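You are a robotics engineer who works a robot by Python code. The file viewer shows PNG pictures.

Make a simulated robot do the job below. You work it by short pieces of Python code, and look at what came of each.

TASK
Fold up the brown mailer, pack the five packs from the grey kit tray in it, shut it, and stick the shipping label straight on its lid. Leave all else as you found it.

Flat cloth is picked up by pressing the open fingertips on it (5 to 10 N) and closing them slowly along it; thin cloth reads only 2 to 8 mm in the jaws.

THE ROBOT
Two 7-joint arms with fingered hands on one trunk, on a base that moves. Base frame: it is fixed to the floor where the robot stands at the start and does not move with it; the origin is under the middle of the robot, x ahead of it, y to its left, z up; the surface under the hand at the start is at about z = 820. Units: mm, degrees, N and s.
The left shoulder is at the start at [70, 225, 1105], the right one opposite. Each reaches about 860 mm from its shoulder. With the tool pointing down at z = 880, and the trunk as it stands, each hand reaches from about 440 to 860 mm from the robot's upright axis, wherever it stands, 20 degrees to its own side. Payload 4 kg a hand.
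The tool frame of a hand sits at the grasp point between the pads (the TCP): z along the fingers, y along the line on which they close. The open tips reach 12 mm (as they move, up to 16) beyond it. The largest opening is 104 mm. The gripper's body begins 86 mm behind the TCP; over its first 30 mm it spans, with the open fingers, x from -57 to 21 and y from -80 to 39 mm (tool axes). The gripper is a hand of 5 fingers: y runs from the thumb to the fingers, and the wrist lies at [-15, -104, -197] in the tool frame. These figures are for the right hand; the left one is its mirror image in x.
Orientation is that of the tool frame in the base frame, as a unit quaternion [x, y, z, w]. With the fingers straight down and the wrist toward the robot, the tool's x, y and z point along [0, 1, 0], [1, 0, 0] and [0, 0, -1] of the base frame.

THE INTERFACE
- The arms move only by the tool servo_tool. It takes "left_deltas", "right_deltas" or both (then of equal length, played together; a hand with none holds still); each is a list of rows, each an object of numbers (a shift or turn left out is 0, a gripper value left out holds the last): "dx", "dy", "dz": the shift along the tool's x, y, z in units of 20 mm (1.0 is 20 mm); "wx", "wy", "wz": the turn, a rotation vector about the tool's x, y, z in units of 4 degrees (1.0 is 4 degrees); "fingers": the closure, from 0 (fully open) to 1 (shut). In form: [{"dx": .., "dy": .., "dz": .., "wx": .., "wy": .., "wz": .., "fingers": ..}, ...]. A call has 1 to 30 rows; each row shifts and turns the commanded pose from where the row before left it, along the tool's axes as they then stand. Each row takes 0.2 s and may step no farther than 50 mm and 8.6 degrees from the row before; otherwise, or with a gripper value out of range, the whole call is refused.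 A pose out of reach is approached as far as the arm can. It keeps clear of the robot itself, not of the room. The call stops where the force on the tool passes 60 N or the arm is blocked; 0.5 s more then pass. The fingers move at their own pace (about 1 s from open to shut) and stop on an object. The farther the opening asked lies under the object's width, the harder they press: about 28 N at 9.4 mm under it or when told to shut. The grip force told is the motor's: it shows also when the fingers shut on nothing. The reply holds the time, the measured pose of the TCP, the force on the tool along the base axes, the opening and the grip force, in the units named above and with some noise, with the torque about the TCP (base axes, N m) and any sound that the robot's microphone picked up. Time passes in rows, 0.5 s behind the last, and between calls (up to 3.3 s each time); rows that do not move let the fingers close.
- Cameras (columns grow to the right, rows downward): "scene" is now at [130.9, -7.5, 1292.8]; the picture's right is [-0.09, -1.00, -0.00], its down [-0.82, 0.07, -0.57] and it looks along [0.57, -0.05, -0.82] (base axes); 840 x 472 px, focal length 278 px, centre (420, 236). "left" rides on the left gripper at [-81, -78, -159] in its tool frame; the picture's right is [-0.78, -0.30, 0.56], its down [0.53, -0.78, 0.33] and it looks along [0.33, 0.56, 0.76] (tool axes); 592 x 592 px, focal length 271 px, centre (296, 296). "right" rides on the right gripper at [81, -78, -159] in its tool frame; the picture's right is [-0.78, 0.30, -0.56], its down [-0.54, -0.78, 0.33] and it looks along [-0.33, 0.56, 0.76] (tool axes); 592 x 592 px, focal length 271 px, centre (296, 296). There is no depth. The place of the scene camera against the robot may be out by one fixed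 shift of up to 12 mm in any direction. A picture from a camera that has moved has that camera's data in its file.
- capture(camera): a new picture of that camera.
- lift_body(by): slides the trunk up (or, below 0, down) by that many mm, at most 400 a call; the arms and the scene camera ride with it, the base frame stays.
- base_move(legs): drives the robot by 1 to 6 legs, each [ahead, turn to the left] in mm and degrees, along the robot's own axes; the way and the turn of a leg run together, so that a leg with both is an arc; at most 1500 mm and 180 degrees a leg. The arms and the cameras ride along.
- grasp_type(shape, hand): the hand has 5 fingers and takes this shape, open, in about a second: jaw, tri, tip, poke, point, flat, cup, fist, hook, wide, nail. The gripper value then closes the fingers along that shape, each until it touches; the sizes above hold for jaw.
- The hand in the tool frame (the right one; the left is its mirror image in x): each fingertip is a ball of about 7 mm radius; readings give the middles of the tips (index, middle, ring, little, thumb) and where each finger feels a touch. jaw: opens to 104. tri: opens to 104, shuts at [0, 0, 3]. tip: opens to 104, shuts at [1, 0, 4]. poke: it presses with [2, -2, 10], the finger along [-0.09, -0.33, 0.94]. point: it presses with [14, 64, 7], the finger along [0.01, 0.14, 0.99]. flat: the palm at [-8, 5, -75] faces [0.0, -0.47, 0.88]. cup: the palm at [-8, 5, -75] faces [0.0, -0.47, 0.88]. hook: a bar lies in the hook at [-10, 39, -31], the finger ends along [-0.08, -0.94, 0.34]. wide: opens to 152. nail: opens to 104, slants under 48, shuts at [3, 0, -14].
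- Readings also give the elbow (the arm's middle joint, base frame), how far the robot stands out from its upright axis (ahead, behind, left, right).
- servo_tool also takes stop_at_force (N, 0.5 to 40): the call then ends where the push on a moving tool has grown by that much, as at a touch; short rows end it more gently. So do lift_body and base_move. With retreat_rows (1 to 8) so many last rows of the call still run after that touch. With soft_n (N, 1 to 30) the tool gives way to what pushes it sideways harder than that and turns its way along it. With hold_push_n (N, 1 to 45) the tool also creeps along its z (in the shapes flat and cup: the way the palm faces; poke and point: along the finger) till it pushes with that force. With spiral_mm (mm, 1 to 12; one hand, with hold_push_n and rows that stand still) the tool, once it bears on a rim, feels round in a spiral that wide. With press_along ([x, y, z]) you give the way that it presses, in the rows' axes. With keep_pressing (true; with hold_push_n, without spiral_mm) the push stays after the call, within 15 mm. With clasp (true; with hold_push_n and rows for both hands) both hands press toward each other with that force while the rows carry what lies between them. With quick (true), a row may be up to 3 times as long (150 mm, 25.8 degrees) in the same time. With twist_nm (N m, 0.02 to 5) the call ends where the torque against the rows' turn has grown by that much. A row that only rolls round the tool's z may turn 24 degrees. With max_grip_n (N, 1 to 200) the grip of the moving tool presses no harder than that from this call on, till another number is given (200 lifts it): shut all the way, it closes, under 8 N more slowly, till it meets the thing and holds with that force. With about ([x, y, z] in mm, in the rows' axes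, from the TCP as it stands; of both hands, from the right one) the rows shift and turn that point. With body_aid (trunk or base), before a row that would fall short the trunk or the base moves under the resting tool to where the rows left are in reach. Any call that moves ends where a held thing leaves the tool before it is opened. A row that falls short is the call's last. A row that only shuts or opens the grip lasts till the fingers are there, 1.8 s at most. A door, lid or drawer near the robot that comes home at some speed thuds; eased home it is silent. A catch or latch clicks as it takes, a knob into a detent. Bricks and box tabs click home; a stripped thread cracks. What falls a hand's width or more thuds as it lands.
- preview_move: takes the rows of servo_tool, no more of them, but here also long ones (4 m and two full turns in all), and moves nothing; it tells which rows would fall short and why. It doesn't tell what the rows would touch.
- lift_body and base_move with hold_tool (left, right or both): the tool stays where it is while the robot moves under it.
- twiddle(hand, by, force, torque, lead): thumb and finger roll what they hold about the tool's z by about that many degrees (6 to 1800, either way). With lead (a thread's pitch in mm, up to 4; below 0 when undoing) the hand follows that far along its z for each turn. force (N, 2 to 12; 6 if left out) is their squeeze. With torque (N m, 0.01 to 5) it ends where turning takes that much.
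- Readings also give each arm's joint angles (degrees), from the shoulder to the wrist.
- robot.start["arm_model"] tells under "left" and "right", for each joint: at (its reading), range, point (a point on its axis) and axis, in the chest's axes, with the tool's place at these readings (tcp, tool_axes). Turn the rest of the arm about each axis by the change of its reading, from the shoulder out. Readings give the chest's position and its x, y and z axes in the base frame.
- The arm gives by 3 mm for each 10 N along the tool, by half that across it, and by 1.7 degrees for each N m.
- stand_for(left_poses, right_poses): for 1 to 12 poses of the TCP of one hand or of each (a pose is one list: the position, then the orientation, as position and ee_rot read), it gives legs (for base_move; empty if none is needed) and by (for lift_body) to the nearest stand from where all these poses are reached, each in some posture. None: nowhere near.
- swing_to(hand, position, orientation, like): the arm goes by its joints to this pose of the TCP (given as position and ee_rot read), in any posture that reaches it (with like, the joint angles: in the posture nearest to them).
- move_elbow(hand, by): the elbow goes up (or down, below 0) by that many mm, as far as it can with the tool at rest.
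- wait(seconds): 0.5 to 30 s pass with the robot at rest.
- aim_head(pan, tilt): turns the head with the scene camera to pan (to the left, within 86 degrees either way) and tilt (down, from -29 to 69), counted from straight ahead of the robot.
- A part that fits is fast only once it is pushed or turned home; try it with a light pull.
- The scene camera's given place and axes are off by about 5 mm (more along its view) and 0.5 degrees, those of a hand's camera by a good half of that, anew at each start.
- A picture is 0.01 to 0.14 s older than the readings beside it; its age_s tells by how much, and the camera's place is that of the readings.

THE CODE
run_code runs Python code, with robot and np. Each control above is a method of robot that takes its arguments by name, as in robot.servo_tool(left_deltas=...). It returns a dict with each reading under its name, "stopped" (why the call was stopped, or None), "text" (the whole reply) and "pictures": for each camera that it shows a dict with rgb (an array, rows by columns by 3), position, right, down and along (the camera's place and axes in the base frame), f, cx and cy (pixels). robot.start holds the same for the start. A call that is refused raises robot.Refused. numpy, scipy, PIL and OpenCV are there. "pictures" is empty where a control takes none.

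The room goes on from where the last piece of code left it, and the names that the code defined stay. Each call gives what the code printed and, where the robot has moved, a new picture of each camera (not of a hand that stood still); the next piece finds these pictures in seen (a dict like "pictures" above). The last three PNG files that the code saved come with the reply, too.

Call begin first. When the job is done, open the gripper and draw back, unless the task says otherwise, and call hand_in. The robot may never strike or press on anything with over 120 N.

Request:
begin()

```text
The code runs in /workdir/runs/start0.
t: 0.0
left_position: [568.3, 71.3, 1022.2]
left_ee_rot: [0.707, 0.707, -0.001, -0.001]
left_wrist_force: [-0.2, 0.1, 0.0]
left_ft_torque: [-0.04, 0.0, 0.0]
left_opening: 103.7
left_finger_force: 0.1
left_shape: jaw
left_fingertips: [[-6.2, 58.2, 3.4], [10.7, 59.1, 4.2], [28.5, 60.1, 0.5], [42.2, 56.7, -19.6], [-0.5, -59.1, 1.8]]
left_joint angles: [70.0, 15.0, -42.2, 102.3, 35.6, -115.2, 49.5]
left_elbow: [376.7, 299.3, 1009.8]
right_position: [455.1, -387.9, 986.0]
right_ee_rot: [0.707, 0.707, 0.0, 0.0]
right_wrist_force: [-0.5, 0.5, -0.5]
right_ft_torque: [0.01, -0.04, 0.01]
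right_opening: 103.8
right_finger_force: 0.0
right_shape: jaw
right_fingertips: [[6.3, 57.9, 3.0], [-11.5, 58.5, 3.9], [-27.5, 58.7, 0.2], [-42.7, 57.0, -19.3], [0.3, -58.9, 2.3]]
right_joint angles: [13.4, 94.2, -0.3, 122.8, 79.9, -67.9, 35.7]
right_elbow: [83.3, -552.8, 1136.2]
trunk travel left (down, up): [-600.0, 340.0]
robot x, y, heading: [-0.6, 1.8, 0.2]
stands out: [644.0, 270.0, 369.0, 624.0]
chest position: [-0.1, -0.6, 1105.5]
chest axes: [[1.0, 0.0, -0.0002], [0.0, 1.0, 0.0001], [0.0002, -0.0001, 1.0]]
head pan, tilt: [-5.2, 55.0]
at 0 s; pictures: scene, right, left
```

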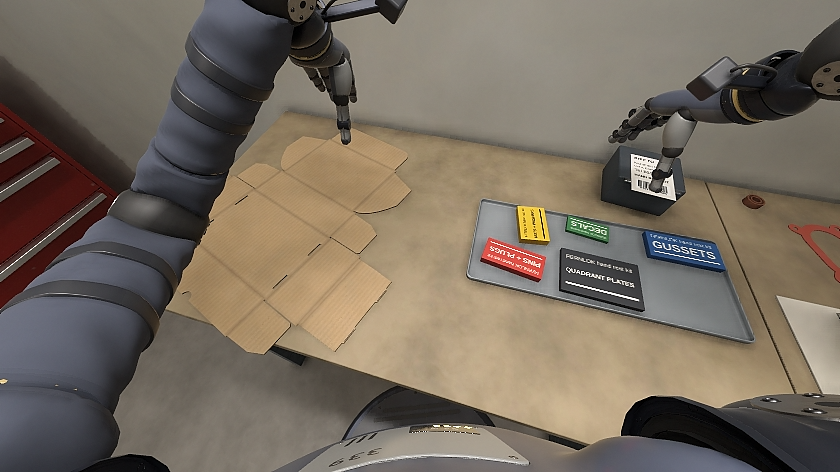

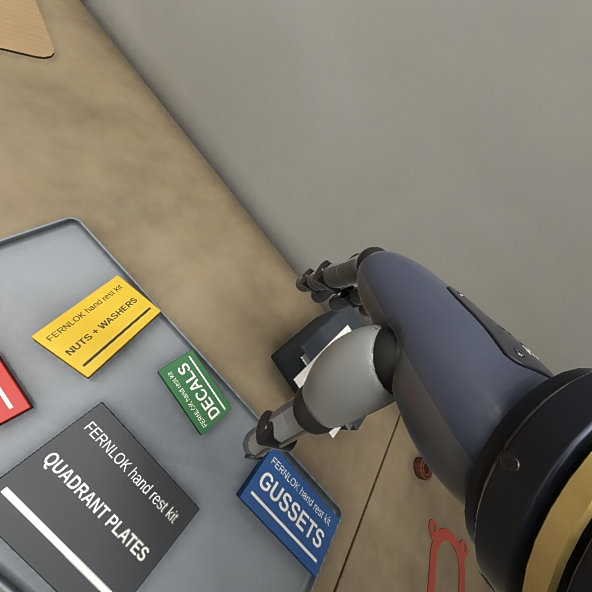

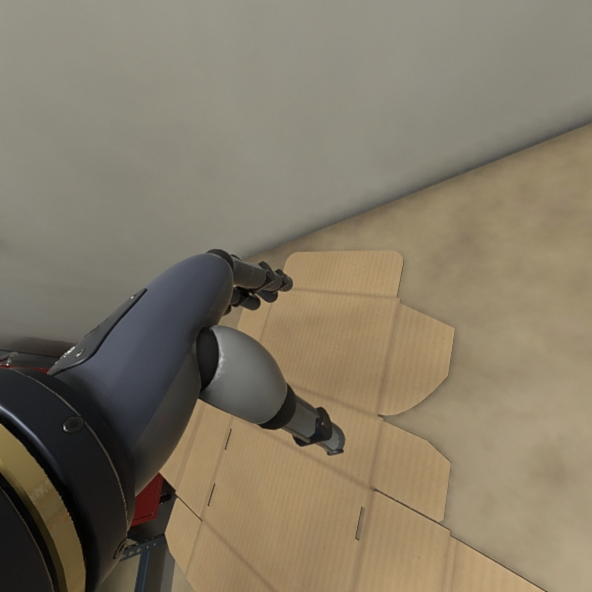

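```python
import numpy as np, cv2
from PIL import Image
print(robot.start.keys())
print({k:v for k,v in robot.start.items() if k not in('pictures','text')})
for k,p in robot.start['pictures'].items():
    print(k,{a:b for a,b in p.items() if a!='rgb'})
im=robot.start['pictures']['scene']['rgb']
Image.fromarray(im).resize((1680,944),Image.LANCZOS).save('s.png')
print([m for m in dir(robot) if not m.startswith('_')])
```

```text
dict_keys(['stopped', 'text', 't', 'left_position', 'left_ee_rot', 'left_wrist_force', 'left_ft_torque', 'left_opening', 'left_finger_force', 'left_shape', 'left_fingertips', 'left_joint angles', 'left_elbow', 'right_position', 'right_ee_rot', 'right_wrist_force', 'right_ft_torque', 'right_opening', 'right_finger_force', 'right_shape', 'right_fingertips', 'right_joint angles', 'right_elbow', 'trunk travel left (down, up)', 'robot x, y, heading', 'stands out', 'chest position', 'chest axes', 'head pan, tilt', 'pictures', 'arm_model'])
{'stopped': None, 't': 0.0, 'left_position': [568.3, 71.3, 1022.2], 'left_ee_rot': [0.707, 0.707, -0.001, -0.001], 'left_wrist_force': [-0.2, 0.1, 0.0], 'left_ft_torque': [-0.04, 0.0, 0.0], 'left_opening': 103.7, 'left_finger_force': 0.1, 'left_shape': 'jaw', 'left_fingertips': [[-6.2, 58.2, 3.4], [10.7, 59.1, 4.2], [28.5, 60.1, 0.5], [42.2, 56.7, -19.6], [-0.5, -59.1, 1.8]], 'left_joint angles': [70.0, 15.0, -42.2, 102.3, 35.6, -115.2, 49.5], 'left_elbow': [376.7, 299.3, 1009.8], 'right_position': [455.1, -387.9, 986.0], 'right_ee_rot': [0.707, 0.707, 0.0, 0.0], 'right_wrist_force': [-0.5, 0.5, -0.5], 'right_ft_torque': [0.01, -0.04, 0.01], 'right_opening': 103.8, 'right_finger_force': 0.0, 'right_shape': 'jaw', 'right_fingertips': [[6.3, 57.9, 3.0], [-11.5, 58.5, 3.9], [-27.5, 58.7, 0.2], [-42.7, 57.0, -19.3], [0.3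, -58.9, 2.3]], 'right_joint angles': [13.4, 94.2, -0.3, 122.8, 79.9, -67.9, 35.7], 'right_elbow': [83.3, -552.8, 1136.2], 'trunk travel left (down, up)': [-600.0, 340.0], 'robot x, y, heading': [-0.6, 1.8, 0.2], 'stands out': [644.0, 270.0, 369.0, 624.0], 'chest position': [-0.1, -0.6, 1105.5], 'chest axes': [[1.0, 0.0, -0.0002], [0.0, 1.0, 0.0001], [0.0002, -0.0001, 1.0]], 'head pan, tilt': [-5.2, 55.0], 'arm_model': {'left': {'at': [69.98, 15.0, -42.17, 102.29, 35.55, -115.17, 49.54], 'range': [[-66.0, 170.0], [-23.0, 147.0], [-147.0, 147.0], [2.0, 144.0], [-164.0, 164.0], [-115.0, 115.0], [-172.0, 172.0]], 'point': [[69.8, 155.2, 0.1], [69.8, 225.2, 0.0], [159.7, 250.8, -32.7], [377.7, 297.6, -96.3], [418.4, 231.6, -31.3], [463.5, 86.4, 114.7], [496.6, 86.4, 70.8]], 'axis': [[0.0, -1.0, 0.0001], [0.3422, 0.0001, 0.9396], [-0.9076, -0.2587, 0.3306], [-0.0495, -0.7161, -0.6963], [-0.2141, 0.6886, -0.6929], [-0.6076, -0.6493, -0.4575], [-0.6012, -0.0005, 0.7991]], 'slides': [False, False, False, False, False, False, False], 'tcp': [567.9, 71.5, -82.6], 'tool_axes': [[-0.0007, 1.0, 0.0001], [1.0, 0.0007, -0.0007], [-0.0007, 0.0001, -1.0]]}, 'right': {'at': [13.36, 94.2, -0.26, 122.84, 79.86, -67.85, 35.68], 'range': [[-66.0, 170.0], [-23.0, 147.0], [-147.0, 147.0], [2.0, 144.0], [-164.0, 164.0], [-115.0, 115.0], [-172.0, 172.0]], 'point': [[69.8, -154.8, 0.1], [69.8, -224.8, 0.1], [68.1, -323.6, 7.2], [83.7, -554.0, 28.2], [176.1, -517.1, 46.9], [350.5, -403.1, 79.0], [383.6, -403.1, 35.0]], 'axis': [[0.0, -1.0, 0.0001], [-0.9729, 0.0, -0.2313], [-0.0169, -0.9973, 0.0714], [-0.2262, 0.0734, 0.9713], [0.8275, 0.5406, 0.1519], [0.4661, -0.8121, 0.3512], [0.602, 0.0002, -0.7985]], 'slides': [False, False, False, False, False, False, False], 'tcp': [455.0, -388.1, -118.3], 'tool_axes':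 [[-0.0004, 1.0, 0.0], [1.0, 0.0004, 0.0002], [0.0002, 0.0, -1.0]]}}}
scene {'position': array([ 130.9,   -7.5, 1292.8]), 'right': array([-9.010e-02, -9.959e-01, -1.000e-04]), 'down': array([-0.8159,  0.0739, -0.5735]), 'along': array([ 0.5712, -0.0516, -0.8192]), 'f': 278.3, 'cx': 420.0, 'cy': 236.0, 'age_s': 0.124}
right {'position': array([ 377.4, -306.6, 1145.6]), 'right': array([ 0.2973, -0.7759,  0.5564]), 'down': array([-0.7767, -0.5354, -0.3316]), 'along': array([ 0.5553, -0.3336, -0.7619]), 'f': 271.0, 'cx': 296.0, 'cy': 296.0, 'age_s': 0.115}
left {'position': array([ 489.3,  -10. , 1180.2]), 'right': array([-0.2942, -0.7761, -0.5578]), 'down': array([-0.7777,  0.5336, -0.3322]), 'along': array([ 0.5555,  0.3361, -0.7606]), 'f': 271.0, 'cx': 296.0, 'cy': 296.0, 'age_s': 0.108}
['Refused', 'start']
at 0 s; pictures: s.png
```

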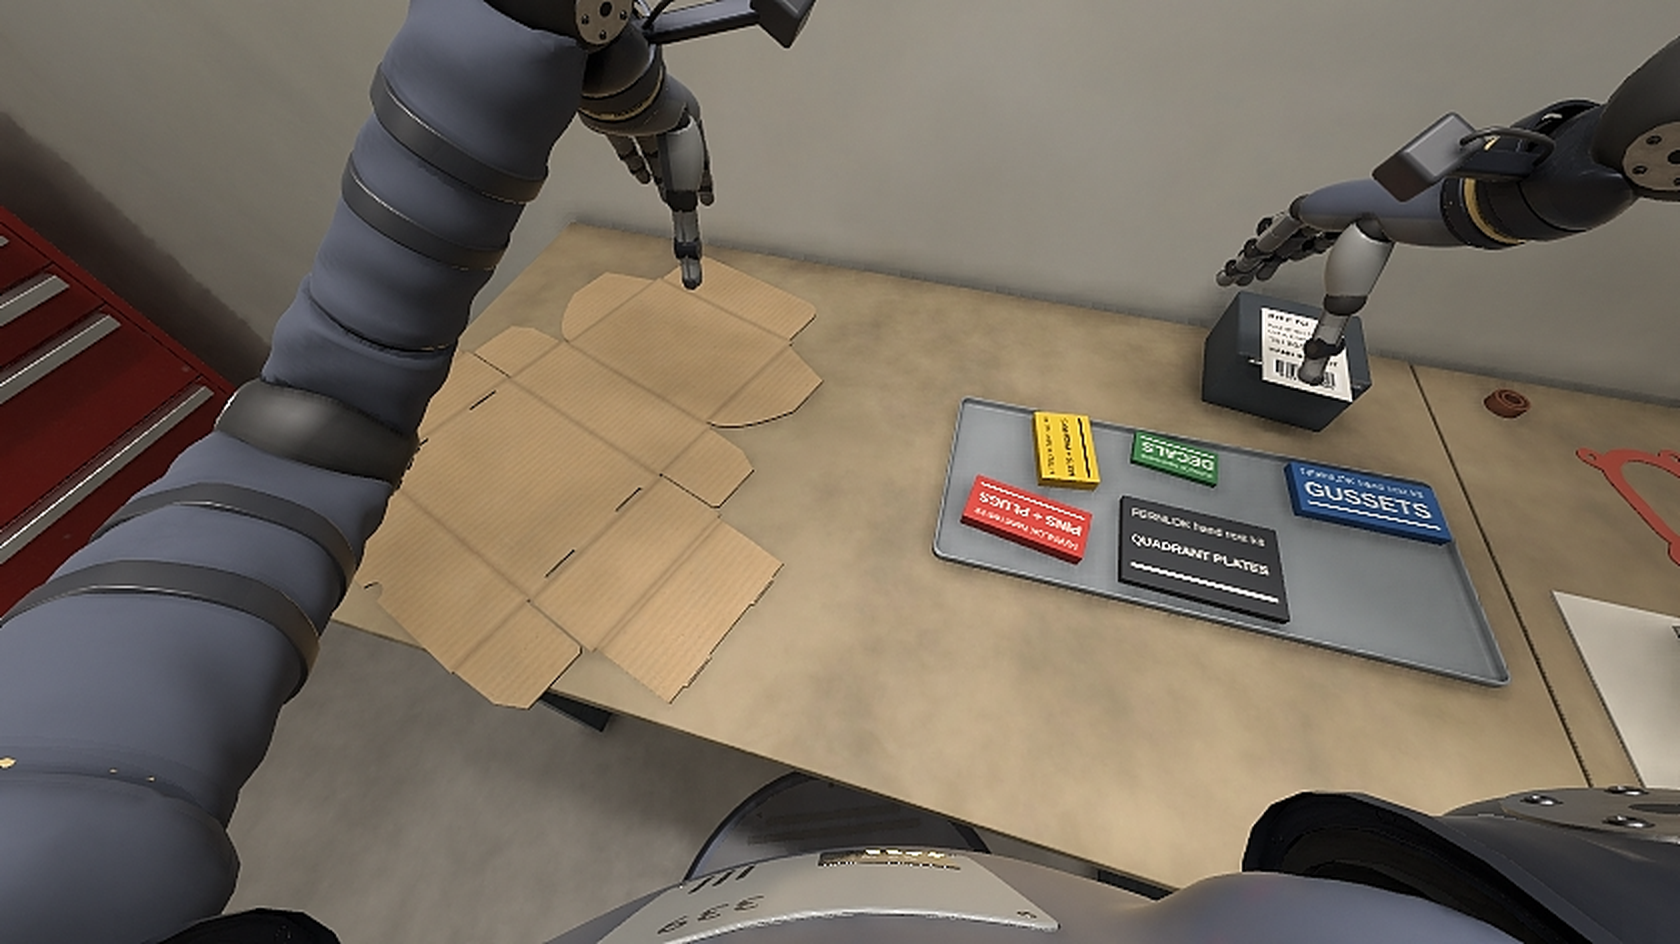

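```python
lib = r'''
import numpy as np, cv2, time
from PIL import Image, ImageDraw
from scipy.spatial.transform import Rotation as Rot, Slerp
np.set_printoptions(precision=1, suppress=True, linewidth=160)
def proj(p, P):
    P=np.asarray(P,float); d=P-p['position']
    z=d@p['along']
    return np.stack([p['cx']+p['f']*(d@p['right'])/z, p['cy']+p['f']*(d@p['down'])/z],-1)
def ray(p,u,v):
    d=p['along']+p['right']*(u-p['cx'])/p['f']+p['down']*(v-p['cy'])/p['f']
    return d/np.linalg.norm(d)
def onz(p,u,v,z):
    d=ray(p,u,v); t=(z-p['position'][2])/d[2]; return p['position']+t*d
def tri(obs):
    A=np.zeros((3,3)); b=np.zeros(3)
    for p,u,v in obs:
        d=ray(p,u,v); M=np.eye(3)-np.outer(d,d); A+=M; b+=M@p['position']
    X=np.linalg.solve(A,b)
    return X,[np.round(proj(p,X)-[u,v],1) for p,u,v in obs]
def top(p,z,x0,x1,y0,y1,s=2,grid=50,name=None):
    # picture: up = +x, left = +y
    H=int((x1-x0)*s); W=int((y1-y0)*s)
    yy,xx=np.meshgrid(y1-np.arange(W)/s, x1-np.arange(H)/s)
    P=np.stack([xx,yy,np.full_like(xx,z)],-1)
    uv=proj(p,P).astype(np.float32)-0.5
    behind=((P-p['position'])@p['along'])<1
    uv[behind]=-100
    out=cv2.remap(p['rgb'],uv[...,0],uv[...,1],cv2.INTER_CUBIC)
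    if grid:
        ov=out.copy()
        for x in np.arange(np.ceil(x0/grid)*grid,x1+1,grid):
            r=int(round((x1-x)*s)); cv2.line(ov,(0,r),(W,r),(0,255,255),1)
        for y in np.arange(np.ceil(y0/grid)*grid,y1+1,grid):
            c=int(round((y1-y)*s)); cv2.line(ov,(c,0),(c,H),(0,255,255),1)
        out=cv2.addWeighted(ov,0.25,out,0.75,0)
        for x in np.arange(np.ceil(x0/grid)*grid,x1+1,grid):
            r=int(round((x1-x)*s)); cv2.putText(out,str(int(x)),(2,r-2),0,0.45,(0,255,255),1)
        for y in np.arange(np.ceil(y0/grid)*grid,y1+1,grid):
            c=int(round((y1-y)*s)); cv2.putText(out,str(int(y)),(c+2,12),0,0.45,(0,255,255),1)
    if name: Image.fromarray(out).save(name)
    return out
def crop(p,u0,v0,u1,v1,k=4,name='crop.png',tick=20):
    im=Image.fromarray(p['rgb']).crop((u0,v0,u1,v1)).resize((int((u1-u0)*k),int((v1-v0)*k)),Image.LANCZOS)
    a=np.array(im)
    if tick:
        for u in range(int(np.ceil(u0/tick)*tick),u1,tick):
            c=int((u-u0)*k); cv2.line(a,(c,0),(c,8),(0,255,255),1); cv2.putText(a,str(u),(c+2,20),0,0.4,(0,255,255),1)
        for v in range(int(np.ceil(v0/tick)*tick),v1,tick):
            r=int((v-v0)*k); cv2.line(a,(0,r),(8,r),(0,255,255),1); cv2.putText(a,str(v),(10,r+4),0,0.4,(0,255,255),1)
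    if name: Image.fromarray(a).save(name)
    return a
'''
open('lib0.py','w').write(lib); exec(lib)
P0=robot.start['pictures']
top(P0['scene'],820,100,850,-700,600,s=1.2,name='a.png')
top(P0['left'],820,300,850,-100,600,s=1.6,name='b.png')
print(robot.start['text'])
```

```text
t: 0.0
left_position: [568.3, 71.3, 1022.2]
left_ee_rot: [0.707, 0.707, -0.001, -0.001]
left_wrist_force: [-0.2, 0.1, 0.0]
left_ft_torque: [-0.04, 0.0, 0.0]
left_opening: 103.7
left_finger_force: 0.1
left_shape: jaw
left_fingertips: [[-6.2, 58.2, 3.4], [10.7, 59.1, 4.2], [28.5, 60.1, 0.5], [42.2, 56.7, -19.6], [-0.5, -59.1, 1.8]]
left_joint angles: [70.0, 15.0, -42.2, 102.3, 35.6, -115.2, 49.5]
left_elbow: [376.7, 299.3, 1009.8]
right_position: [455.1, -387.9, 986.0]
right_ee_rot: [0.707, 0.707, 0.0, 0.0]
right_wrist_force: [-0.5, 0.5, -0.5]
right_ft_torque: [0.01, -0.04, 0.01]
right_opening: 103.8
right_finger_force: 0.0
right_shape: jaw
right_fingertips: [[6.3, 57.9, 3.0], [-11.5, 58.5, 3.9], [-27.5, 58.7, 0.2], [-42.7, 57.0, -19.3], [0.3, -58.9, 2.3]]
right_joint angles: [13.4, 94.2, -0.3, 122.8, 79.9, -67.9, 35.7]
right_elbow: [83.3, -552.8, 1136.2]
trunk travel left (down, up): [-600.0, 340.0]
robot x, y, heading: [-0.6, 1.8, 0.2]
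stands out: [644.0, 270.0, 369.0, 624.0]
chest position: [-0.1, -0.6, 1105.5]
chest axes: [[1.0, 0.0, -0.0002], [0.0, 1.0, 0.0001], [0.0002, -0.0001, 1.0]]
head pan, tilt: [-5.2, 55.0]
at 0 s; pictures: a.png, b.png
```

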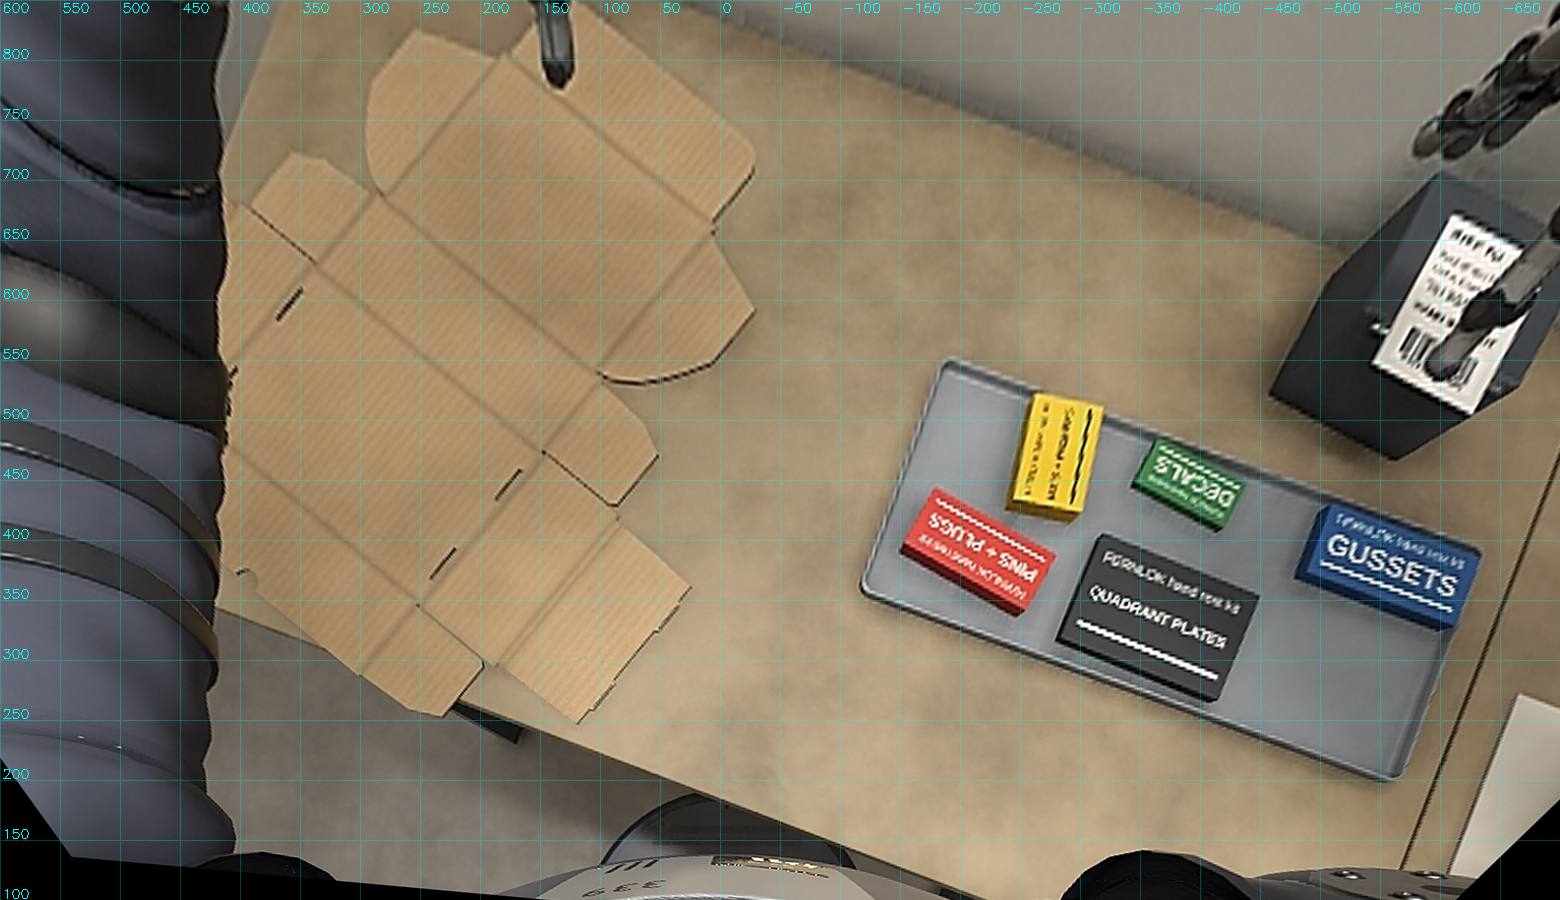

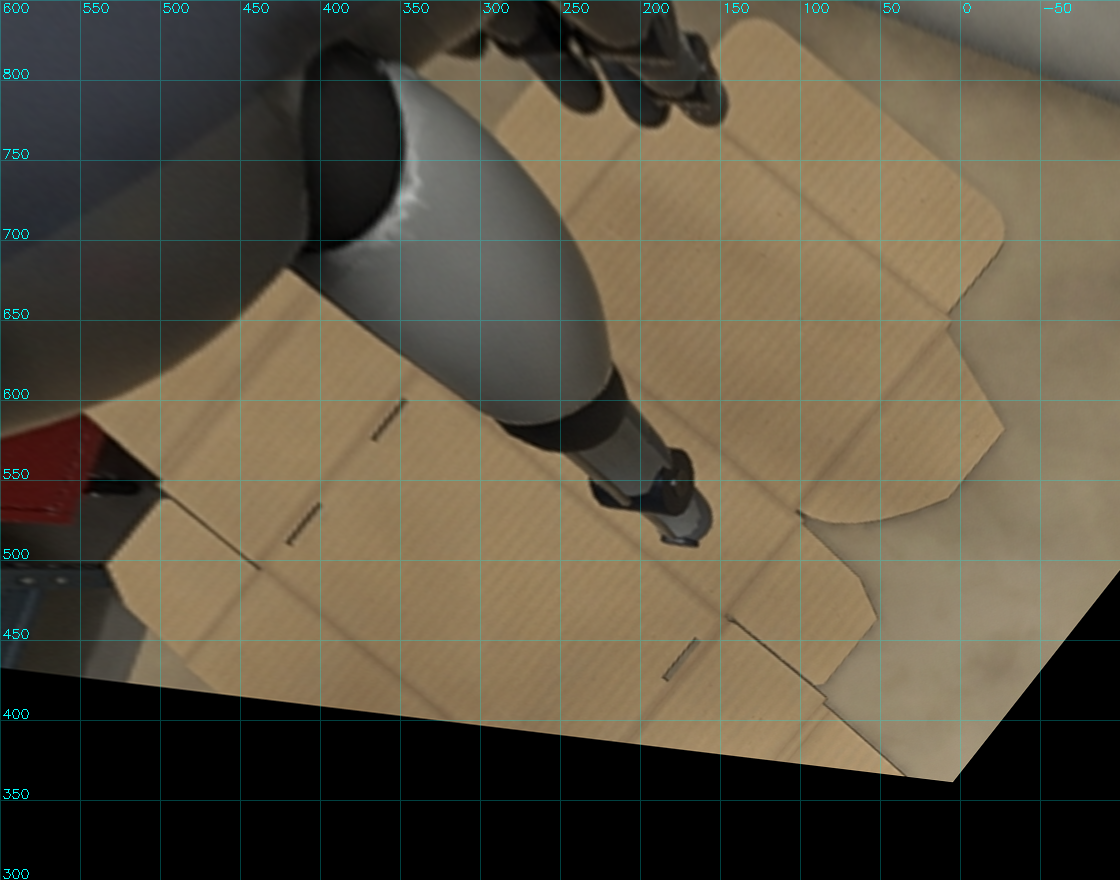

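```python
lib1 = r'''
S=dict(robot.start) if 'S' not in globals() else S
LOG=[] if 'LOG' not in globals() else LOG
def upd(r):
    for k,v in r.items():
        if k!='pictures': S[k]=v
    return r
def pose(h):
    return np.array(S[h+'_position'],float), Rot.from_quat(S[h+'_ee_rot']).as_matrix()
def quat(R): return [float(x) for x in Rot.from_matrix(R).as_quat()]
def Rz(a): return Rot.from_euler('z',a,degrees=True).as_matrix()
def Rx(a): return Rot.from_euler('x',a,degrees=True).as_matrix()
def Ry(a): return Rot.from_euler('y',a,degrees=True).as_matrix()
def Rax(ax,a):
    ax=np.asarray(ax,float); return Rot.from_rotvec(ax/np.linalg.norm(ax)*np.radians(a)).as_matrix()
RD=np.array([[0,1,0],[1,0,0],[0,0,-1.]]).T
def ang(R0,R1): return np.degrees(np.linalg.norm(Rot.from_matrix(R0.T@R1).as_rotvec()))
def interp(p0,R0,p1,R1,n):
    rv=Rot.from_matrix(R0.T@R1).as_rotvec()
    return [(p0+(p1-p0)*k/n, R0@Rot.from_rotvec(rv*k/n).as_matrix()) for k in range(1,n+1)]
def nsteps(p0,R0,p1,R1,step,astep):
    return max(1,int(np.ceil(max(np.linalg.norm(p1-p0)/step, ang(R0,R1)/astep)-1e-6)))
def torows(p0,R0,path):
    rows=[]
    for it in path:
        p,R=it[0],it[1]
        d=R0.T@(p-p0)/20; w=np.degrees(Rot.from_matrix(R0.T@R).as_rotvec())/4
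        r=dict(dx=float(d[0]),dy=float(d[1]),dz=float(d[2]),wx=float(w[0]),wy=float(w[1]),wz=float(w[2]))
        if len(it)>2 and it[2] is not None: r['fingers']=float(it[2])
        rows.append(r); p0,R0=p,R
    return rows
def brief(r,hands=('left','right')):
    s='t=%.1f stop=%s'%(r['t'],r['stopped'])
    for h in hands:
        s+='\n  %s p=%s F=%s T=%s op=%s gf=%s'%(h[0],r[h+'_position'],r[h+'_wrist_force'],r[h+'_ft_torque'],r[h+'_opening'],r[h+'_finger_force'])
    extra=[l for l in r['text'].split('\n') if not any(l.startswith(k) for k in ('t:','left_position','left_ee','left_wrist_force:','left_ft','left_open','left_finger_force','left_shape','left_fingertips','left_joint','left_elbow','right_position','right_ee','right_wrist_force:','right_ft','right_open','right_finger_force','right_shape','right_fingertips','right_joint','right_elbow','trunk travel','robot x','stands out','chest ','head pan'))]
    if extra: s+='\n  '+' | '.join(extra)
    print(s)
def prev(h,p,R):
    p0,R0=pose(h)
    r=robot.preview_move(**{h+'_deltas':torows(p0,R0,[(np.asarray(p,float),R)])})
    print(r['text']); return r
'''
open('lib1.py','w').write(lib1); exec(lib1)
r=prev('left',[450,450,1100],RD)
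print(r.keys())
r=prev('left',[400,520,1080],Rz(20)@RD)
```

```text
every row is in reach
left fingertips at the last pose, as now bent (base frame): [[507.0, 444.0, 1097.0], [508.0, 461.0, 1096.0], [509.0, 478.0, 1100.0], [506.0, 493.0, 1119.0], [390.0, 450.0, 1098.0]]
dict_keys(['stopped', 'text', 'every row is in reach', 'left fingertips at the last pose, as now bent (base frame)', 'pictures'])
every row is in reach
left fingertips at the last pose, as now bent (base frame): [[456.0, 534.0, 1077.0], [451.0, 550.0, 1076.0], [446.0, 567.0, 1080.0], [438.0, 580.0, 1099.0], [344.0, 500.0, 1078.0]]
at 0 s; pictures: scene
```

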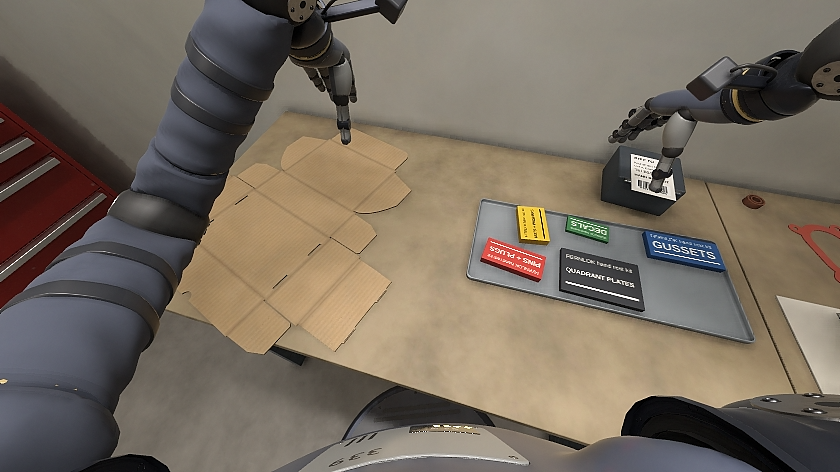

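```python
lib2 = r'''
CMD={} if 'CMD' not in globals() else CMD
def cur(h):
    return CMD[h] if h in CMD else pose(h)
def play(paths,quiet=False,**kw):
    # paths: {hand:[(p,R[,fingers]),...]} of equal length
    n=len(next(iter(paths.values()))); r=None
    for i in range(0,n,30):
        a={}
        for h,pa in paths.items():
            p0,R0=cur(h); a[h+'_deltas']=torows(p0,R0,pa[i:i+30])
        r=upd(robot.servo_tool(**a,**kw))
        for h,pa in paths.items():
            tgt=pa[i:i+30][-1]
            pm,Rm=pose(h)
            if r['stopped'] or any(k in kw for k in('hold_push_n','soft_n')) or np.linalg.norm(pm-tgt[0])>12 or ang(Rm,tgt[1])>6:
                CMD.pop(h,None)
                if not r['stopped'] and not any(k in kw for k in('hold_push_n','soft_n')): print('!! off',h,pm-tgt[0],round(ang(Rm,tgt[1]),1))
            else: CMD[h]=(np.array(tgt[0],float),tgt[1])
        if r['stopped']: break
    if not quiet or r['stopped']: brief(r,list(paths))
    return r
def go(step=30,astep=6,quiet=False,L=None,R=None,**kw):
    # L,R: (p,R[,fingers]); None entries keep
    tg={}
    for h,t in (('left',L),('right',R)):
        if t is None: continue
        p0,R0=cur(h)
        tg[h]=(p0,R0,p0 if t[0] is None else np.asarray(t[0],float),R0 if t[1] is None else t[1],t[2] if len(t)>2 else None)
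    n=max(nsteps(*v[:4],step,astep) for v in tg.values())
    return play({h:[(p,Rr,v[4]) for p,Rr in interp(*v[:4],n)] for h,v in tg.items()},quiet=quiet,**kw)
def cap(c):
    r=robot.capture(camera=c); upd(r); return r['pictures'][c]
def head(pan,tilt):
    r=upd(robot.aim_head(pan=pan,tilt=tilt)); return r
'''
open('lib2.py','w').write(lib2); exec(lib2)
go(L=([430,560,1090],Rz(10)@RD))
r=head(30,55); print(r['pictures'].keys())
p=cap('scene'); PA=p
top(p,820,200,900,-100,700,s=1.5,name='a.png')
```

```text
t=4.1 stop=None
  l p=[427.5, 560.3, 1090.6] F=[-0.4, 0.0, -1.2] T=[0.0, 0.01, -0.01] op=103.7 gf=0.0
  left joints allow a turn about the tool's z of: [70.0, -50.0]
dict_keys([])
at 6 s; pictures: scene, left, a.png
```

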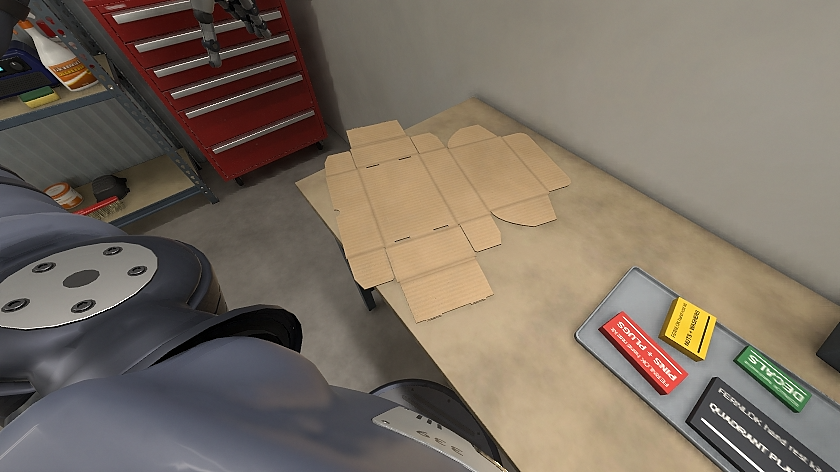

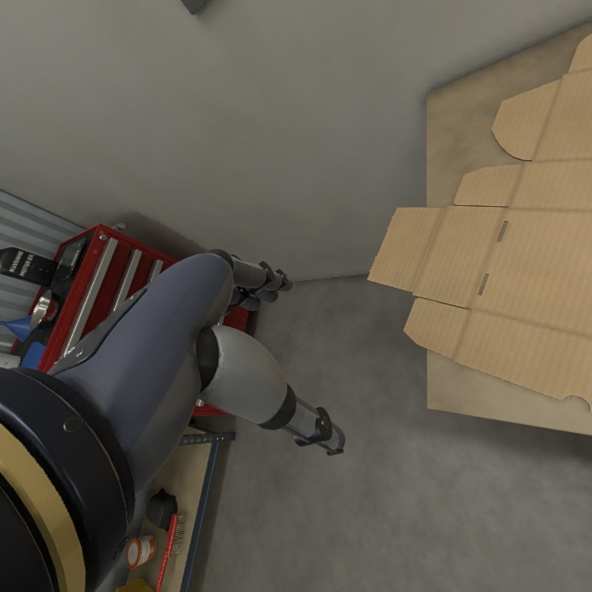

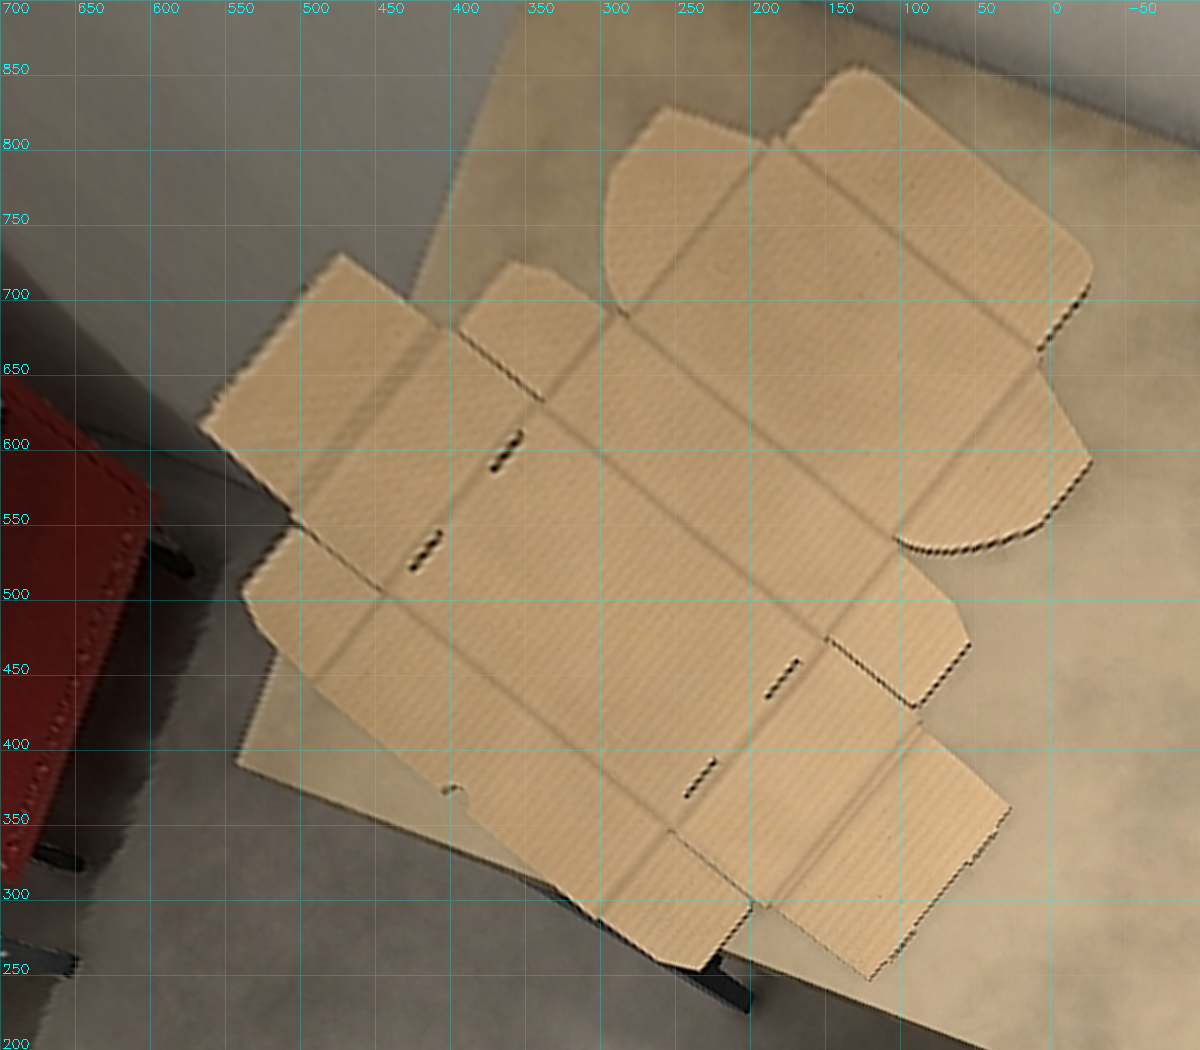

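```python
lib3 = r'''
AM=robot.start['arm_model']
def _rod(a,t):
    K=np.array([[0,-a[2],a[1]],[a[2],0,-a[0]],[-a[1],a[0],0]]); return np.eye(3)+np.sin(t)*K+(1-np.cos(t))*K@K
_AM={h:dict(at=np.array(m['at']),pt=np.array(m['point']),ax=np.array(m['axis'])/np.linalg.norm(m['axis'],axis=1)[:,None],rng=np.array(m['range']),tcp=np.array(m['tcp']),R=Rot.from_matrix(np.array(m['tool_axes']).T).as_matrix()) for h,m in AM.items()}
def chest():
    return np.array(S['chest position'],float), Rot.from_matrix(np.array(S['chest axes']).T).as_matrix()
def fk(h,q,ch=None):
    m=_AM[h]; cp,cR=ch if ch is not None else chest()
    R=cR.copy(); t=cp.copy(); pts=[]; axs=[]
    for i in range(7):
        pts.append(R@m['pt'][i]+t); axs.append(R@m['ax'][i])
        Ri=_rod(m['ax'][i],np.radians(q[i]-m['at'][i]))
        t=t+R@(m['pt'][i]-Ri@m['pt'][i]); R=R@Ri
    return R@m['tcp']+t, R@m['R'], np.array(pts), np.array(axs)
def ik(h,p,R,q0,ch=None,it=60,mar=3):
    m=_AM[h]; q=np.array(q0,float); lo=m['rng'][:,0]+mar; hi=m['rng'][:,1]-mar
    for k in range(it):
        pp,RR,pts,axs=fk(h,q,ch)
        e=np.r_[(p-pp)/200, Rot.from_matrix(R@RR.T).as_rotvec()]
        if np.linalg.norm(e)<2e-3: break
        J=np.vstack([np.cross(axs,pp-pts).T/200,axs.T])
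        w=np.ones(7)
        for _ in range(2):
            Jw=J*w; dq=w*(Jw.T@np.linalg.solve(Jw@Jw.T+0.004*np.eye(6),e))
            w=np.where(((q<=lo+1e-6)&(dq<0))|((q>=hi-1e-6)&(dq>0)),0,w)
        dq=np.degrees(dq); s=np.abs(dq).max()
        if s>20: dq*=20/s
        q=np.clip(q+dq,lo,hi)
    pp,RR,pts,axs=fk(h,q,ch)
    return q,np.linalg.norm(p-pp),ang(R,RR),pts
def iks(h,p,R,ch=None,n=25,seed=0):
    rs=np.random.RandomState(seed); m=_AM[h]; out=[]
    for k in range(n):
        q0=m['rng'][:,0]+(m['rng'][:,1]-m['rng'][:,0])*(0.15+0.7*rs.rand(7))
        q,ep,ea,pts=ik(h,np.asarray(p,float),R,q0,ch)
        if ep<2 and ea<1:
            out.append((min((q-m['rng'][:,0]).min(),(m['rng'][:,1]-q).min()),q,pts))
    out.sort(key=lambda a:-a[0]); return out
'''
open('lib3.py','w').write(lib3); exec(lib3)
for h in('left','right'):
    p,R,pts,axs=fk(h,S[h+'_joint angles']); print(h,p,pose(h)[0],ang(R,pose(h)[1]),S[h+'_joint angles']); print(pts, S[h+'_elbow'])
    print('tool frame pts',(pts-p)@R, axs[6]@R*100)
head(80,45); pl=cap('scene'); Image.fromarray(pl['rgb']).save('a.png')
head(-80,45); pr=cap('scene'); Image.fromarray(pr['rgb']).save('b.png')
head(-30,50)
```

```text
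left [ 429.1  559.3 1089.2] [ 428.5  559.4 1090.2] 0.14777379358522144 [69.0, 95.7, -37.9, 97.0, 88.1, -84.3, 12.2]
[[  69.9  155.3 1104.1]
 [  69.9  225.3 1104. ]
 [  60.8  323.8 1107.5]
 [  56.4  554.9 1126. ]
 [ 141.8  568.8 1178.6]
 [ 322.7  555.9 1285.9]
 [ 355.5  561.7 1242.2]] [57.4, 555.6, 1124.1]
tool frame pts [[-335.1 -424.1  -16.1]
 [-266.2 -411.9  -16. ]
 [-167.5 -403.7  -19.7]
 [  60.7 -367.5  -38.4]
 [  59.4 -280.9  -90.6]
 [  15.  -104.5 -197.2]
 [  15.   -71.4 -153.3]] [  0.  -60.2 -79.9]
right [ 455.  -388.   986.5] [ 455.  -387.7  986.1] 0.03448491858816229 [13.1, 93.8, 0.4, 122.8, 79.8, -68.4, 35.6]
[[  69.9 -154.7 1104.1]
 [  69.9 -224.7 1104.1]
 [  68.4 -323.5 1110.6]
 [  84.4 -554.  1130.2]
 [ 176.6 -517.1 1149.8]
 [ 350.6 -403.  1183.8]
 [ 383.7 -403.  1139.8]] [88.5, -553.7, 1128.8]
tool frame pts [[ 233.3 -385.2 -117.5]
 [ 163.3 -385.2 -117.5]
 [  64.4 -386.7 -124. ]
 [-166.1 -370.6 -143.7]
 [-129.1 -278.4 -163.3]
 [ -15.  -104.5 -197.3]
 [ -15.   -71.4 -153.3]] [-0.  60.2 79.9]
at 12 s; pictures: scene, a.png, b.png
```

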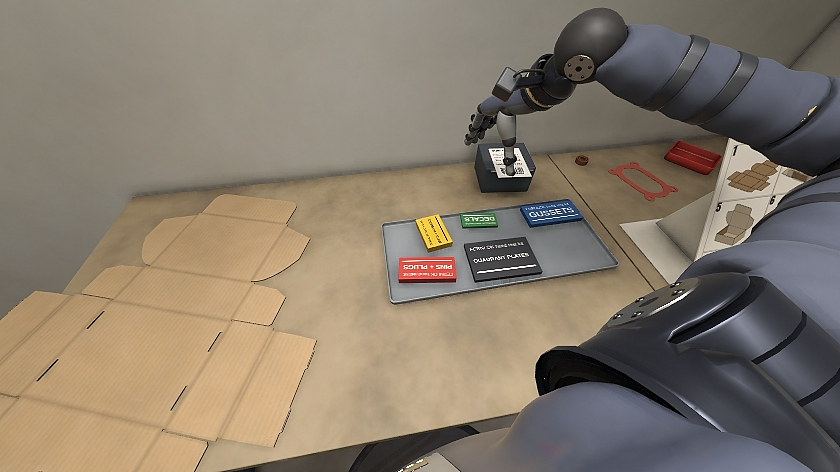

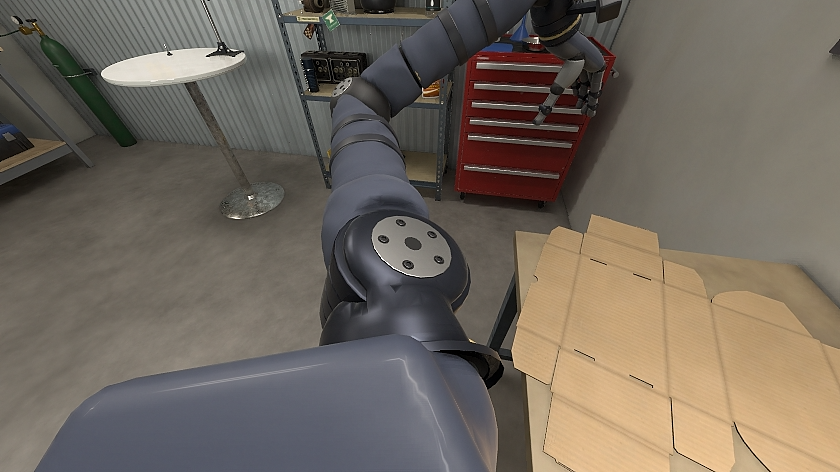

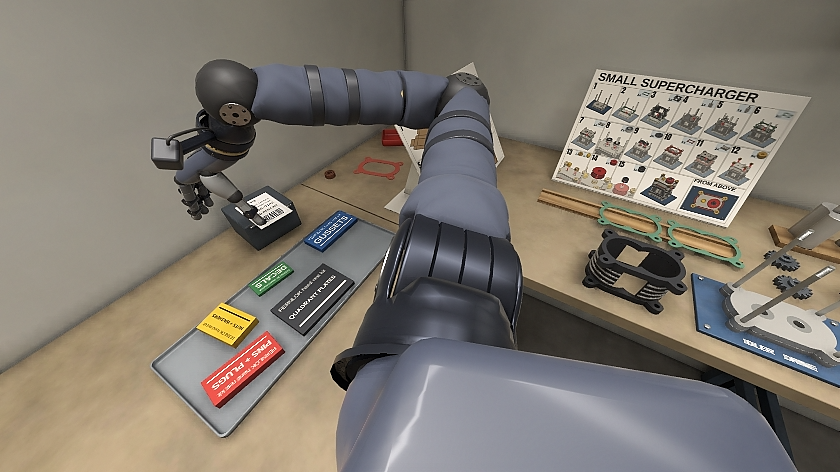

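```python
r=upd(robot.lift_body(by=100)); CMD.clear(); brief(r)
go(R=([520,-100,1080],RD))
print(S['right_elbow'],S['right_joint angles'])
head(-75,30); pr=cap('scene'); crop(pr,200,50,640,400,3,'a.png')
```

```text
t=13.4 stop=None
  l p=[428.7, 559.1, 1189.2] F=[0.0, 0.7, 0.0] T=[-0.02, 0.01, 0.03] op=103.7 gf=0.2
  r p=[455.8, -388.1, 1084.6] F=[-0.8, -0.2, -1.0] T=[0.0, 0.04, -0.02] op=103.8 gf=0.1
t=16.0 stop=None
  r p=[522.4, -102.1, 1076.7] F=[0.2, -0.1, 0.1] T=[-0.01, 0.01, -0.04] op=103.7 gf=0.0
  right joints allow a turn about the tool's z of: [10.0, -110.0]
[302.8, -392.0, 1367.8] [-52.9, 146.8, 60.1, 116.5, 75.7, -63.6, 86.7]
at 18 s; pictures: scene, right, left, a.png
```

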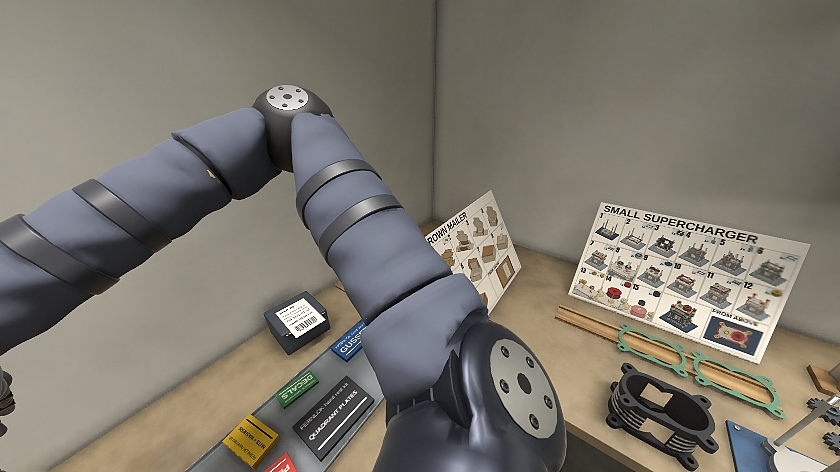

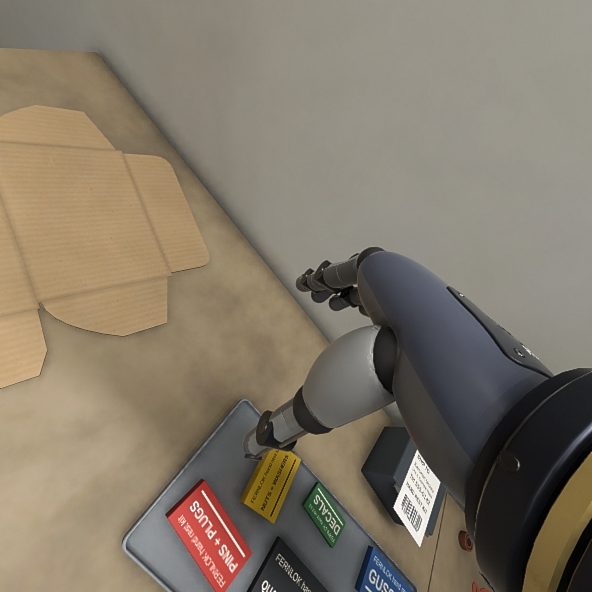

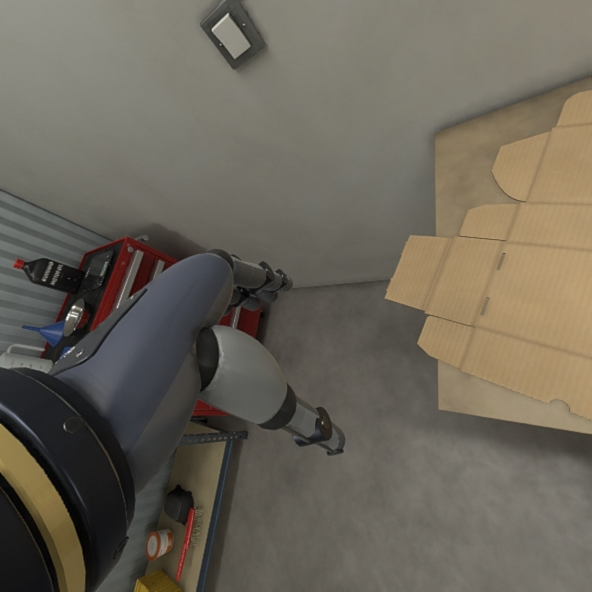

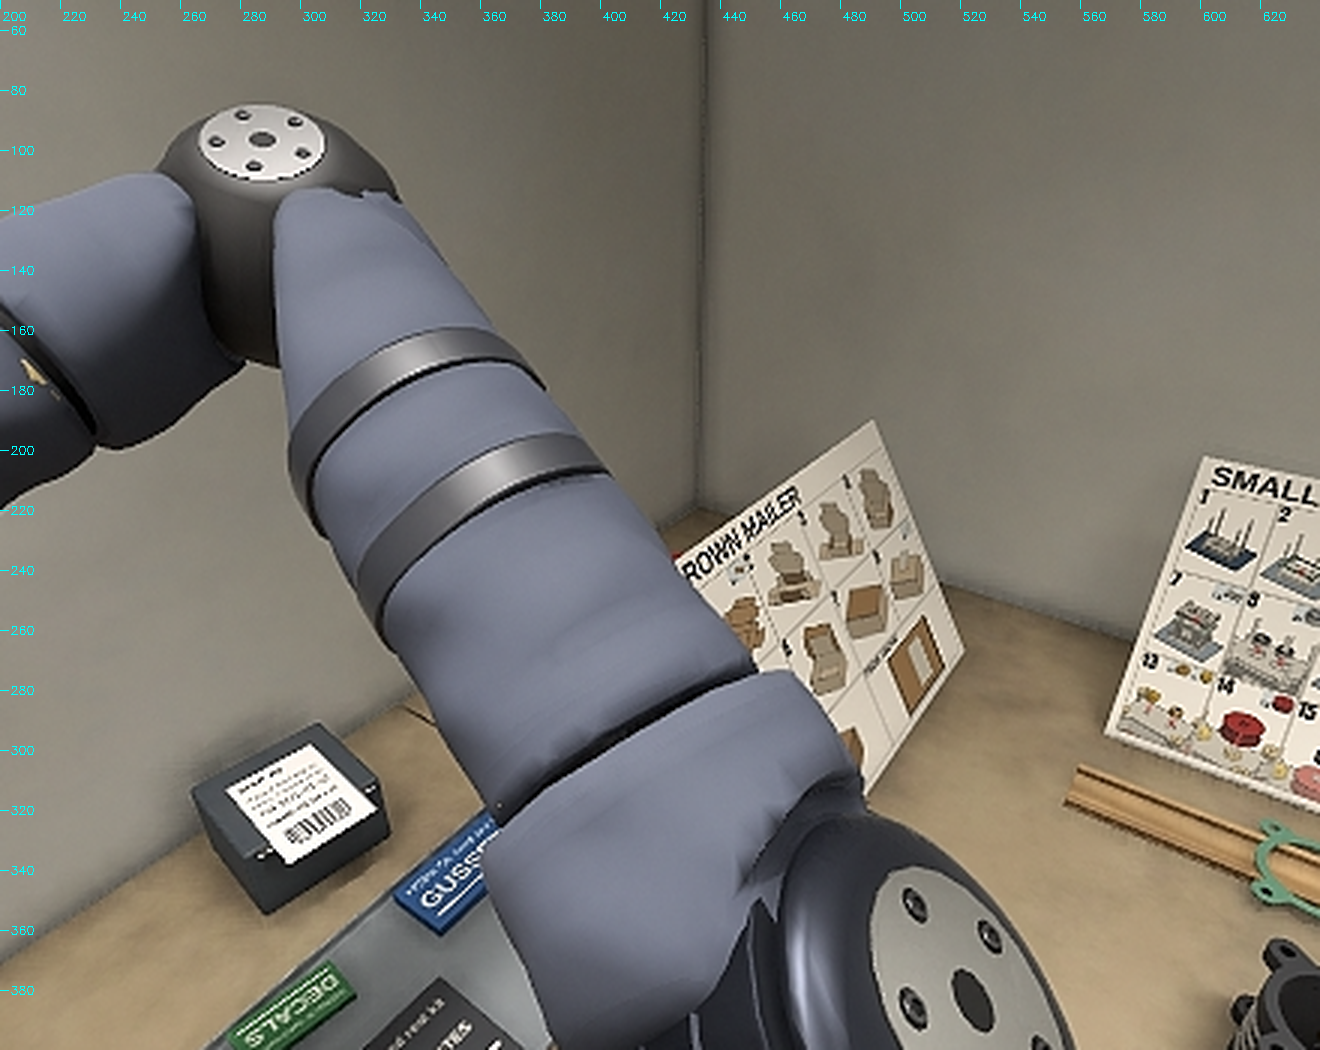

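```python
lib4 = r'''
CAM={'right':dict(p=np.array([81,-78,-159.]),M=np.array([[-0.7759,0.2973,-0.5564],[-0.5354,-0.7767,0.3316],[-0.3336,0.5553,0.7619]]).T),
     'left':dict(p=np.array([-81,-78,-159.]),M=np.array([[-0.7759,-0.2973,0.5564],[0.5354,-0.7767,0.3316],[0.3336,0.5553,0.7619]]).T)}
for c in CAM.values(): c['M']=Rot.from_matrix(c['M']).as_matrix()
def lookat(h,cpos,tgt,roll=0,off=(0,0)):
    # tool pose which puts the camera at cpos, looking at tgt (seen off-centre by off degrees: right, down)
    a=np.asarray(tgt,float)-cpos; a/=np.linalg.norm(a)
    up=np.array([0,0,1.]) if abs(a[2])<0.95 else np.array([1.,0,0])
    r=np.cross(a,up); r/=np.linalg.norm(r); d=np.cross(a,r)
    C=np.stack([r,d,a],1)@Rz(roll)@Ry(-off[0])@Rx(off[1])
    R=C@CAM[h]['M'].T
    return np.asarray(cpos,float)-R@CAM[h]['p'],R
def swing(h,p,R,like=None,quiet=False):
    kw={} if like is None else dict(like=[float(x) for x in like])
    r=upd(robot.swing_to(hand=h,position=[float(x) for x in p],orientation=quat(R),**kw)); CMD.pop(h,None)
    if not quiet: brief(r,[h]); print('  q',S[h+'_joint angles'],'elbow',S[h+'_elbow'])
    return r
def shape(h,s):
    r=upd(robot.grasp_type(shape=s,hand=h)); print(h,s,r['stopped'],r[h+'_fingertips']); return r
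'''
open('lib4.py','w').write(lib4); exec(lib4)
print(onz(pr,522,267,825), onz(pr,487,318,825), pr['position'])
for roll in range(-180,180,30):
    p,R=lookat('right',np.array([250,-430,1130.]),[60,-850,950],roll,off=(-15,-5))
    s=iks('right',p,R,n=10)
    print(roll,p,(s[0][0].round(),s[0][1],s[0][2][3],s[0][2][5]) if s else None)
```

```text
[ -70.5 -992.9  825. ] [  39.1 -708.   825. ] [  77.1 -100.1 1432.9]
-180 [ 214.5 -620.7 1112.3] (np.float64(22.0), array([  39.5,    2.7,   47.9,  122.3,  -75.8,  -85.7, -126.7]), array([ 288.9, -254.2,  959.9]), array([ 329.7, -449.2, 1198.3]))
-150 [ 182.7 -612.7 1127.4] (np.float64(15.0), array([  44.7,    3.2,   50.9,  129.2,  -72.4,  -82.5, -108.9]), array([ 309.6, -257.6,  980.6]), array([ 288.5, -443.5, 1228.6]))
-120 [ 150.2 -597.2 1125.4] (np.float64(6.0), array([ 48. ,   1.6,  55.2, 138.2, -67.3, -78.1, -90.7]), array([ 321.8, -249.4,  993.2]), array([ 241.1, -425.4, 1236.2]))
-90 [ 125.8 -578.2 1106.9] None
-60 [ 115.9 -560.9 1076.9] None
-30 [ 123.3 -549.8 1043.4] None
0 [ 145.9 -548.1 1015.3] None
30 [ 177.6 -556.  1000.3] (np.float64(4.0), array([ -13. ,    1.5,   31.6,  139.8,  -69.7, -102. ,  116. ]), array([  11.8, -243.3,  880.2]), array([ 241.5, -350. , 1060. ]))
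60 [ 210.1 -571.5 1002.3] (np.float64(11.0), array([  -4.8,    3.8,   30.3,  130.7,  -71.7, -104.4,  146.5]), array([  58.8, -256.1,  876.3]), array([ 289. , -368.2, 1052.3]))
90 [ 234.5 -590.5 1020.8] (np.float64(4.0), array([  2. ,  11.7,  28.2, 123.3, 112.1, 111.1,  -4.4]), array([  98.1, -300.1,  884.8]), array([ 329.9, -393.9, 1069.2]))
120 [ 244.4 -607.8 1050.8] (np.float64(7.0), array([ 41. , -16. ,  60.2, 119. ,  88.6,  66.3,  11.4]), array([ 288.3, -149.7,  968.8]), array([ 353.6, -420.5, 1106.3]))
150 [ 237.1 -618.9 1084.3] (np.float64(24.0), array([  30.3,    2.9,   43.4,  118.7,  -76.4,  -91.1, -145. ]), array([ 247.8, -254.4,  928.6]), array([ 353.4, -440.7, 1153.6]))
at 18 s; pictures: none, as the robot has not moved
```

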